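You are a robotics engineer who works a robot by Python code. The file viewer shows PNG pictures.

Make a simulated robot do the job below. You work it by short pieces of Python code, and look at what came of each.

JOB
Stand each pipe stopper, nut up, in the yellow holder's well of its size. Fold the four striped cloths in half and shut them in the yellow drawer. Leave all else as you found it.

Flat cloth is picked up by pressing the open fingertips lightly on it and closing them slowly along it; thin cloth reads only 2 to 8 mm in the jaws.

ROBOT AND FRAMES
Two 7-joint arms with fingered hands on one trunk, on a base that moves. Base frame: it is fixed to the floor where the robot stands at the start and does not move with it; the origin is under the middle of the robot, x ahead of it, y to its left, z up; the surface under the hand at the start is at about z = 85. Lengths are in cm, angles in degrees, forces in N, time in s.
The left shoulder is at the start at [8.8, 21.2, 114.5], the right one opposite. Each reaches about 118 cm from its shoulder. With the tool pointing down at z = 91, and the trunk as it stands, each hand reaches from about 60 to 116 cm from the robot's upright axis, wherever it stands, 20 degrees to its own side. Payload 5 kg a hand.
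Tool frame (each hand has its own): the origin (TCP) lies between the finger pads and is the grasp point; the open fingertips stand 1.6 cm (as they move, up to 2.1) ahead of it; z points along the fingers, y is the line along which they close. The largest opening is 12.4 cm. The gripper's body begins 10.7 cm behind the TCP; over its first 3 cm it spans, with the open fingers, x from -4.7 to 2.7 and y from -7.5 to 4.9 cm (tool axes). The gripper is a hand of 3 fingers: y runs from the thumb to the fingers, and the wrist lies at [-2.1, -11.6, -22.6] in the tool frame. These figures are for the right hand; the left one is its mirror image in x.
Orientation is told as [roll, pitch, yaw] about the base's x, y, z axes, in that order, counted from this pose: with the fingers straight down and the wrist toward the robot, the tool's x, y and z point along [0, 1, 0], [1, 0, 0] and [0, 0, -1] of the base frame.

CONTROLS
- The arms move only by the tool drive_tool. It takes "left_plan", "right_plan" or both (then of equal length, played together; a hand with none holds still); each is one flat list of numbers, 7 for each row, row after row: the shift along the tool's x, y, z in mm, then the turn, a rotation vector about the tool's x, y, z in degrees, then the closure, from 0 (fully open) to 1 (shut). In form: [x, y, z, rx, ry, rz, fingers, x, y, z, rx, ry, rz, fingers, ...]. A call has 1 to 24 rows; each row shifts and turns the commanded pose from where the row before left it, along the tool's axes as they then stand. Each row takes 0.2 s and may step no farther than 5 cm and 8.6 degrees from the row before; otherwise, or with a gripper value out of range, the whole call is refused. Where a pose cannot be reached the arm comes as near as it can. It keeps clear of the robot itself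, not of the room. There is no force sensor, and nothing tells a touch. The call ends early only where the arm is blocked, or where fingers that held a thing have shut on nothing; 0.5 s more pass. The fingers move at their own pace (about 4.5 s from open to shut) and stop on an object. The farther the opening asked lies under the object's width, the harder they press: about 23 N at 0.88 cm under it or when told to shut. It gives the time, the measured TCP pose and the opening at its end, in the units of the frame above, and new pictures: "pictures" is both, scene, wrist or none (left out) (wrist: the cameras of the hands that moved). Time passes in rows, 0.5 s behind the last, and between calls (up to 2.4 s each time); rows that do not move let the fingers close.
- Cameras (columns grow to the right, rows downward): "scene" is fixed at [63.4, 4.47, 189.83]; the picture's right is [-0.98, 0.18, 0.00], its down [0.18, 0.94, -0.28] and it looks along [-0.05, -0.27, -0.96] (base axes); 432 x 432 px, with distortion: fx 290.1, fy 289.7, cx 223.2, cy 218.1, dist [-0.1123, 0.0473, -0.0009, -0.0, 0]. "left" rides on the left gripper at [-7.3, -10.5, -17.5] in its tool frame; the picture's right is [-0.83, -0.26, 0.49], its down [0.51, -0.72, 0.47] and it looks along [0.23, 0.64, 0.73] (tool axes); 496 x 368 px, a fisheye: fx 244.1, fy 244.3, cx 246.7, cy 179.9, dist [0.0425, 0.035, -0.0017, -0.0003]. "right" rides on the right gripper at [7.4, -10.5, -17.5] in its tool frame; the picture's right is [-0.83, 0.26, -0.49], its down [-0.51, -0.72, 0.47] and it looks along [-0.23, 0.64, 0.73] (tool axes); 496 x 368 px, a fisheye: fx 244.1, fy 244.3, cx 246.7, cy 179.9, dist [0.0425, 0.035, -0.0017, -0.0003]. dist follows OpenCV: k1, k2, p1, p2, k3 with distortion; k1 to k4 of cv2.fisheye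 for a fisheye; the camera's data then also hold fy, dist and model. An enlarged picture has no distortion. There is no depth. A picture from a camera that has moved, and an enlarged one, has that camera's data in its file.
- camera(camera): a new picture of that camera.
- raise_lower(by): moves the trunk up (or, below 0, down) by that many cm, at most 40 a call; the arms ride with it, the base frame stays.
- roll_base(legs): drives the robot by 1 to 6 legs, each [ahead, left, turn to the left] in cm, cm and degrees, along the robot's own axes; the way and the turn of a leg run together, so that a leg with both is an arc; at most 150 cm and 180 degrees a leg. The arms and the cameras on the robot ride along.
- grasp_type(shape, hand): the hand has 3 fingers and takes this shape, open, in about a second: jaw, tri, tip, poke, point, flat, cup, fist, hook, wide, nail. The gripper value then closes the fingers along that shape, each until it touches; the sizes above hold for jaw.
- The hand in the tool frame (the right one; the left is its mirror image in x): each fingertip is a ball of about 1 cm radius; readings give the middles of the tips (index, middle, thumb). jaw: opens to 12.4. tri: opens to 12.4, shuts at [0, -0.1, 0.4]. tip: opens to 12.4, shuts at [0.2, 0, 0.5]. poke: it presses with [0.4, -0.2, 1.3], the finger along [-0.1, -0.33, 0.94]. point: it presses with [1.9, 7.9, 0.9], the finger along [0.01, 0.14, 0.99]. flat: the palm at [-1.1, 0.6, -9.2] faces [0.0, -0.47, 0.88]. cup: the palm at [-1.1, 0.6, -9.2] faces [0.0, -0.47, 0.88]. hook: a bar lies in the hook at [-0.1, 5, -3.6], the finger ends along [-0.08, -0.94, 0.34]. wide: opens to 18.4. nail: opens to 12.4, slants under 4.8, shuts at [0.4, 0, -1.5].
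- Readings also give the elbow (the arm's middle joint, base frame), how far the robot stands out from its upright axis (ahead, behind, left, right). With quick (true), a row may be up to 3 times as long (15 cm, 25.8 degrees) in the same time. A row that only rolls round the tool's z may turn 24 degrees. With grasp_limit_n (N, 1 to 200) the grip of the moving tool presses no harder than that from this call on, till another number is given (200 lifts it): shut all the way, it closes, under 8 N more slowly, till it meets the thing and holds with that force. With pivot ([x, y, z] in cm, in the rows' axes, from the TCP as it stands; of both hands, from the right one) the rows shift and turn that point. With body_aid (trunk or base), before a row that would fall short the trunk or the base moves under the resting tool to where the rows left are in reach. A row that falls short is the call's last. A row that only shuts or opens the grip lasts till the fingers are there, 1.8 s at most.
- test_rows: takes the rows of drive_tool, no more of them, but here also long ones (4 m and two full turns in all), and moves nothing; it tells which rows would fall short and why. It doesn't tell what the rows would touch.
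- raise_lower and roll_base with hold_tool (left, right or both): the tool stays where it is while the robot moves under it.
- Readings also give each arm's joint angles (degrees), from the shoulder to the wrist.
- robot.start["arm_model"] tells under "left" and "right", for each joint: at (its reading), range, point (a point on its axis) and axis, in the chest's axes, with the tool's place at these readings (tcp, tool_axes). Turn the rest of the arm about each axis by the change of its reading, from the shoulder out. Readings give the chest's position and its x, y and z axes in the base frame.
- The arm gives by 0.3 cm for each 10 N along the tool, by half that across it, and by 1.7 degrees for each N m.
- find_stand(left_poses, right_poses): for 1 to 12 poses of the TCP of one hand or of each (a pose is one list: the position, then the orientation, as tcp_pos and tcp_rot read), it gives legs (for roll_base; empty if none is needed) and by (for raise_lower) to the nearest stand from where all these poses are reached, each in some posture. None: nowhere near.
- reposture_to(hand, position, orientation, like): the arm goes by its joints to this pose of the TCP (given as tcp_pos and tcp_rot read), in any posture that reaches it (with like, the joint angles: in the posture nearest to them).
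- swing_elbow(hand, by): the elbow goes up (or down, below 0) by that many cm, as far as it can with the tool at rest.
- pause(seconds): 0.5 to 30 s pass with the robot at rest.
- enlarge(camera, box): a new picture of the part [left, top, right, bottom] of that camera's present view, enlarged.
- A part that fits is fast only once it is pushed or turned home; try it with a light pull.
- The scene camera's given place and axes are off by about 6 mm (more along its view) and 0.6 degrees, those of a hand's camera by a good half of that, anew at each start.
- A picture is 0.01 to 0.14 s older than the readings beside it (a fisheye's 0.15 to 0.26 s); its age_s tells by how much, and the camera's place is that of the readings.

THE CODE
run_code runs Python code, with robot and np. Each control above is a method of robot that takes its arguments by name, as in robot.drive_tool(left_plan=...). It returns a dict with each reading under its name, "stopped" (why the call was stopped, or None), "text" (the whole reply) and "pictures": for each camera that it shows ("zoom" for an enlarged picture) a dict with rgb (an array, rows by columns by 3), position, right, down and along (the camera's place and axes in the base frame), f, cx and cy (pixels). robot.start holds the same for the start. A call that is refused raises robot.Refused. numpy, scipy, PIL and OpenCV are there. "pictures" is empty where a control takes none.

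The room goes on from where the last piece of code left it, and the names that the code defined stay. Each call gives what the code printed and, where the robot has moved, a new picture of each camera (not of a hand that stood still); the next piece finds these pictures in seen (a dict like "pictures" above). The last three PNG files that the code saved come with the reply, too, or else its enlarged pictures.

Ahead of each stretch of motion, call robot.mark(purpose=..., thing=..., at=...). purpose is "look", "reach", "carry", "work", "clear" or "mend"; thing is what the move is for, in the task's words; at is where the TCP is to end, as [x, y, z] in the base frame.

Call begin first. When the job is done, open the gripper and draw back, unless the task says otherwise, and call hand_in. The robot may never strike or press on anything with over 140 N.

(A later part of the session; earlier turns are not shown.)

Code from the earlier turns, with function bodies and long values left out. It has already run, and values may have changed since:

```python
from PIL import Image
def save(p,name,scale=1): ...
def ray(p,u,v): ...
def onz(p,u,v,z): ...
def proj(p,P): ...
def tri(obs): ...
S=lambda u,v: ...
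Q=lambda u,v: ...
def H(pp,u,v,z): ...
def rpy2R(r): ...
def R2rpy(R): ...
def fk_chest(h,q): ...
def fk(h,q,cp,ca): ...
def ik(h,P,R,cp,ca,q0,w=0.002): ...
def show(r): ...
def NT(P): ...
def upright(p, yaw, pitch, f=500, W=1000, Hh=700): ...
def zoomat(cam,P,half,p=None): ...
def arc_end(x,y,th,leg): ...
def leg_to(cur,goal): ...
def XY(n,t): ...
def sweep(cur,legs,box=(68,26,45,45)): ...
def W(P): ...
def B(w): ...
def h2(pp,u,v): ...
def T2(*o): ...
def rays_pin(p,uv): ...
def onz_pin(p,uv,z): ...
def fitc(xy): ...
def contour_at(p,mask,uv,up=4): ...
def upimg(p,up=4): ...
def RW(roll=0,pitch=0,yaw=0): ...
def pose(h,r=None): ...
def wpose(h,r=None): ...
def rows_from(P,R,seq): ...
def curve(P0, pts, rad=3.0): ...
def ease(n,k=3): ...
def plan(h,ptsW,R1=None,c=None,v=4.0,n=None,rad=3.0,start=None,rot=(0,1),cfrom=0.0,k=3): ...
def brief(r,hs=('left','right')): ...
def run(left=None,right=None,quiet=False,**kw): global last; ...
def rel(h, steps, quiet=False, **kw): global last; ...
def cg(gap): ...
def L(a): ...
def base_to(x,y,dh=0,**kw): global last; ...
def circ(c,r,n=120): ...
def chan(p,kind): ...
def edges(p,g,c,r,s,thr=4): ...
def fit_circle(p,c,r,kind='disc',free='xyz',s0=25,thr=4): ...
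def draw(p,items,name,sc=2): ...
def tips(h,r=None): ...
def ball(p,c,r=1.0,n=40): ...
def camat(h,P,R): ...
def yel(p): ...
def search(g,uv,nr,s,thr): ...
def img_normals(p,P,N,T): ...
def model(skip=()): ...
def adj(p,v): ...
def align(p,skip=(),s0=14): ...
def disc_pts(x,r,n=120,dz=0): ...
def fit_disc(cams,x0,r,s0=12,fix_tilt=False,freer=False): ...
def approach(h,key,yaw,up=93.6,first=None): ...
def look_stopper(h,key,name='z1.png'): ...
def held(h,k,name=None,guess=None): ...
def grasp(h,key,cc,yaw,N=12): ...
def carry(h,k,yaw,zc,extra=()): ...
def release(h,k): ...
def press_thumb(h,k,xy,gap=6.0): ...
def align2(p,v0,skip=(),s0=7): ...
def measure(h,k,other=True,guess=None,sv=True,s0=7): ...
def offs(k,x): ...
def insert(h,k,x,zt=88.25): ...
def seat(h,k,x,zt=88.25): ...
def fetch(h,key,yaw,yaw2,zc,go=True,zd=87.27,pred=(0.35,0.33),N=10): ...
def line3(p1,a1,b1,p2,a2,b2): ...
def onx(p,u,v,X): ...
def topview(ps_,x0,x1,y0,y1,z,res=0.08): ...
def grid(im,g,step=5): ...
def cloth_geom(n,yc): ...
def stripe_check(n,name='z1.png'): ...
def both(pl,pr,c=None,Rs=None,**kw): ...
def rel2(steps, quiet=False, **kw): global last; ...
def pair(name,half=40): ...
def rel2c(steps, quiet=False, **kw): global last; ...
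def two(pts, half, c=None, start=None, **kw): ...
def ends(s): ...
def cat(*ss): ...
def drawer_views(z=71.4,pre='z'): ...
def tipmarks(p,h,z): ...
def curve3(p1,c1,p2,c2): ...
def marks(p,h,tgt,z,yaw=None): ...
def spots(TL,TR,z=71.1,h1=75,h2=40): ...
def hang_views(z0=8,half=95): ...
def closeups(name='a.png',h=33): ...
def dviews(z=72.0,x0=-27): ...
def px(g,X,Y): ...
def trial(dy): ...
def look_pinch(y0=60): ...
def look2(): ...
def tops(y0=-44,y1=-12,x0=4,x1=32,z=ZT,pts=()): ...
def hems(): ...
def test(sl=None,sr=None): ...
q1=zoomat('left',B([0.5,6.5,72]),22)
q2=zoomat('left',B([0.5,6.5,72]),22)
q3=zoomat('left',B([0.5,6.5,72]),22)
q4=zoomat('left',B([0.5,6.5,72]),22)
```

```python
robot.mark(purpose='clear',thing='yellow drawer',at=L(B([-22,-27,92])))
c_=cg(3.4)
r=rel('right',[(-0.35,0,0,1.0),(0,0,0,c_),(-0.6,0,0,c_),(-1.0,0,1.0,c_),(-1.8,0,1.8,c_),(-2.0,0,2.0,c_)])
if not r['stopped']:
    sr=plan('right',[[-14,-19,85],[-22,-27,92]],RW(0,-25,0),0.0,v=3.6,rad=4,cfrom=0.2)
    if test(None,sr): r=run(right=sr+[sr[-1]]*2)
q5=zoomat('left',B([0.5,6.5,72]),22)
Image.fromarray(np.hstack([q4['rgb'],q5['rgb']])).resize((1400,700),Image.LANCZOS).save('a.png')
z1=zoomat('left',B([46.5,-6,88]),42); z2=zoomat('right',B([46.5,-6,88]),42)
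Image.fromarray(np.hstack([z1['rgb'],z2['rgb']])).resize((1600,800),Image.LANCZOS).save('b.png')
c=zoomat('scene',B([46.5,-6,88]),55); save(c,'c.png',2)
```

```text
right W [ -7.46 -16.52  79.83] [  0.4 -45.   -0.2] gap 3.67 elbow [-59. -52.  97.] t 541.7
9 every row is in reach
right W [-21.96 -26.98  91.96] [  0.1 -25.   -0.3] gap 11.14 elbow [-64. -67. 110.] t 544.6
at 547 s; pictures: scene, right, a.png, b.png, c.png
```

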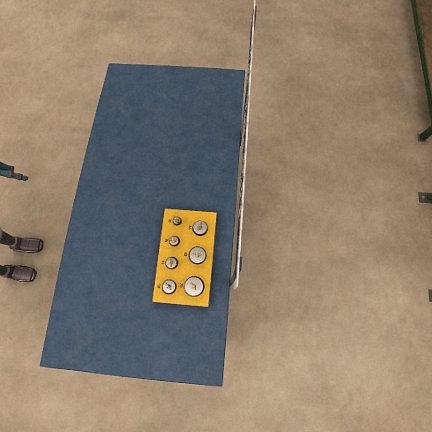

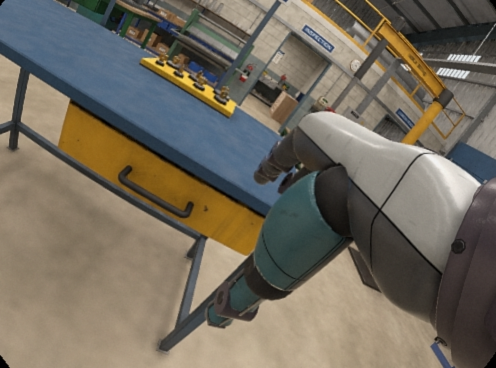

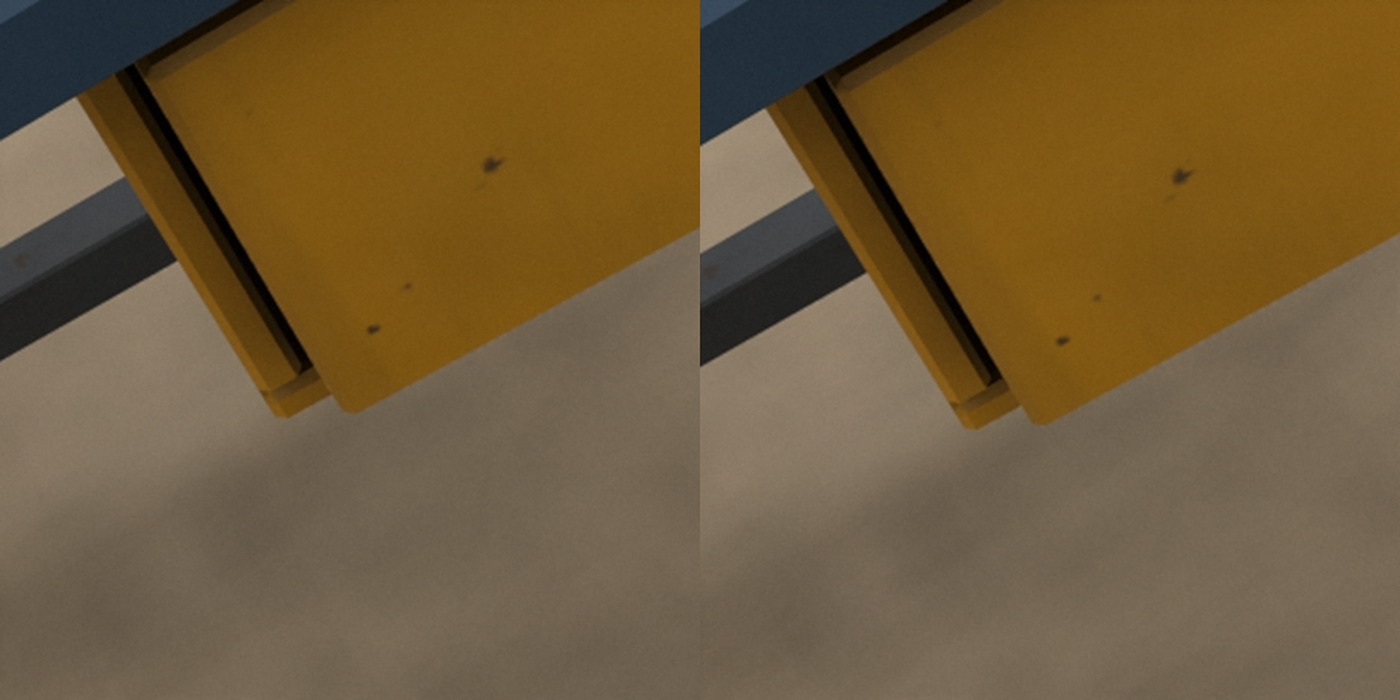

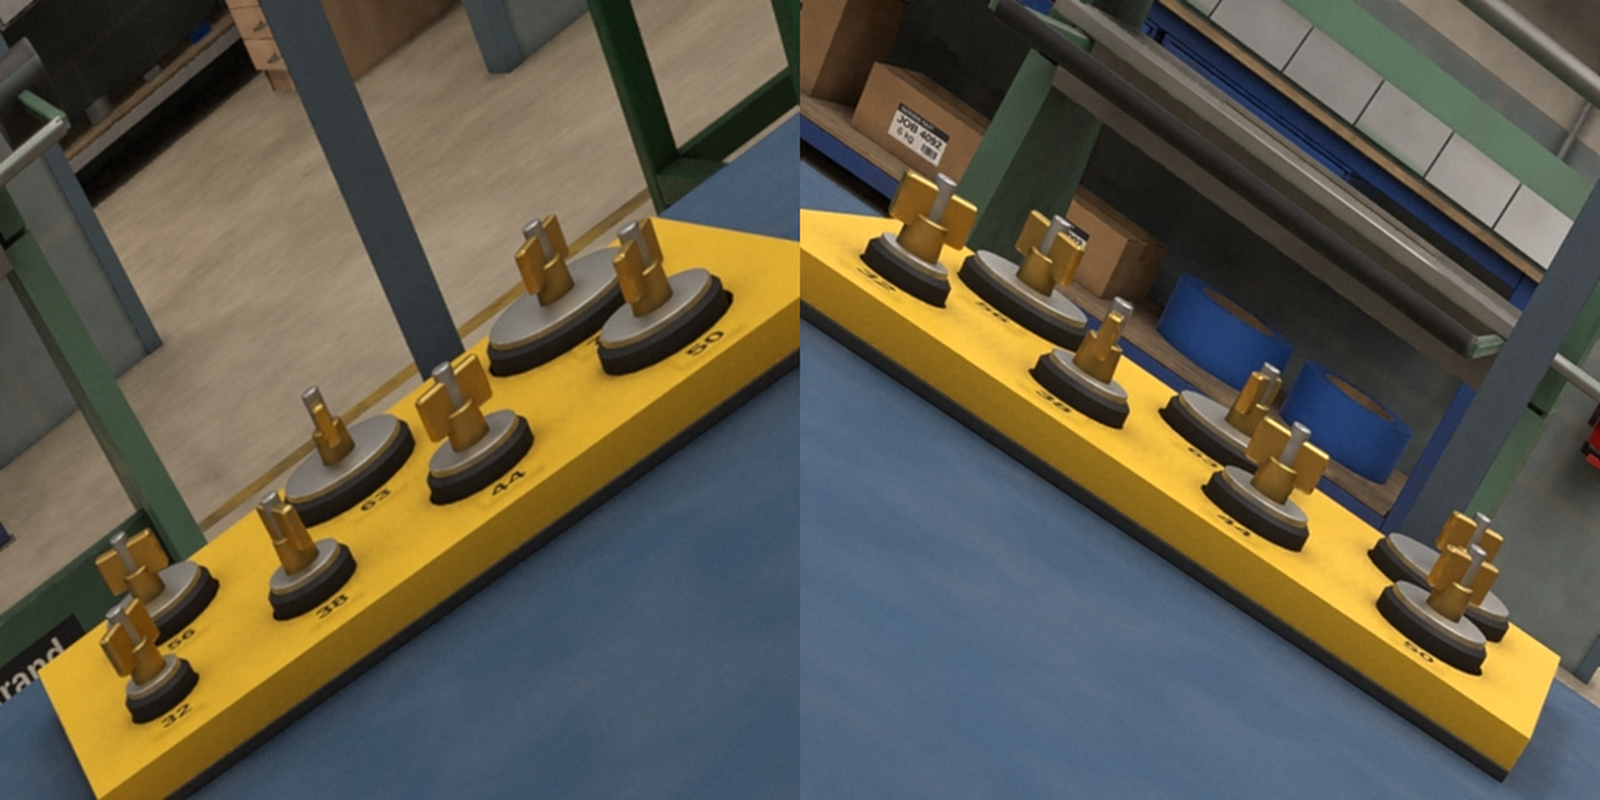

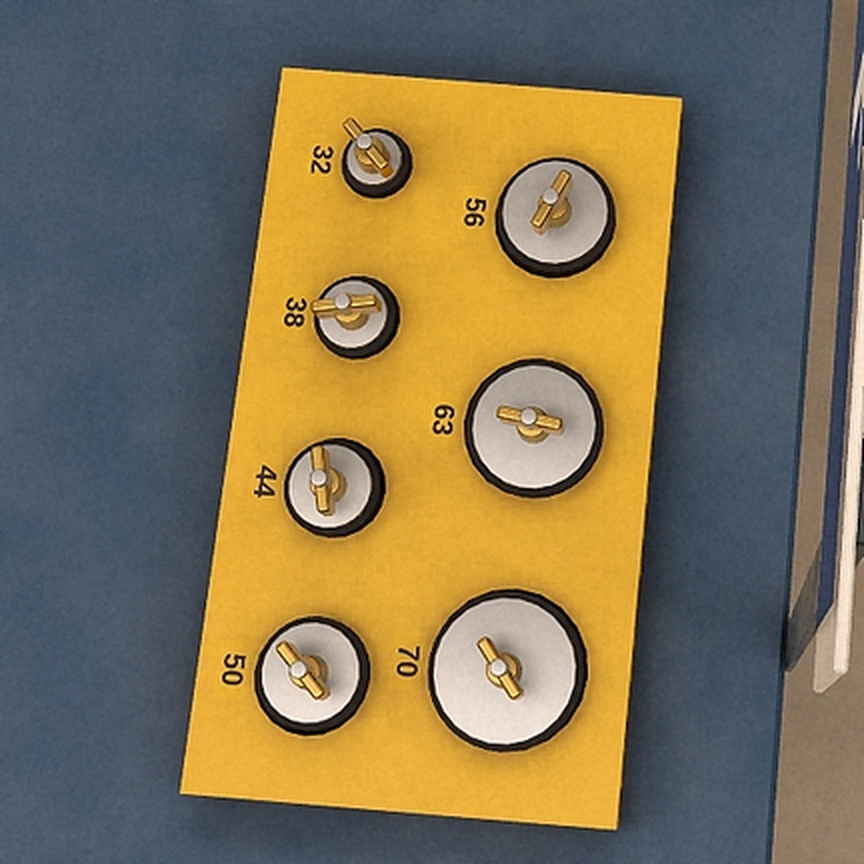

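Request:
hand_in()

```text
Handed in.
```

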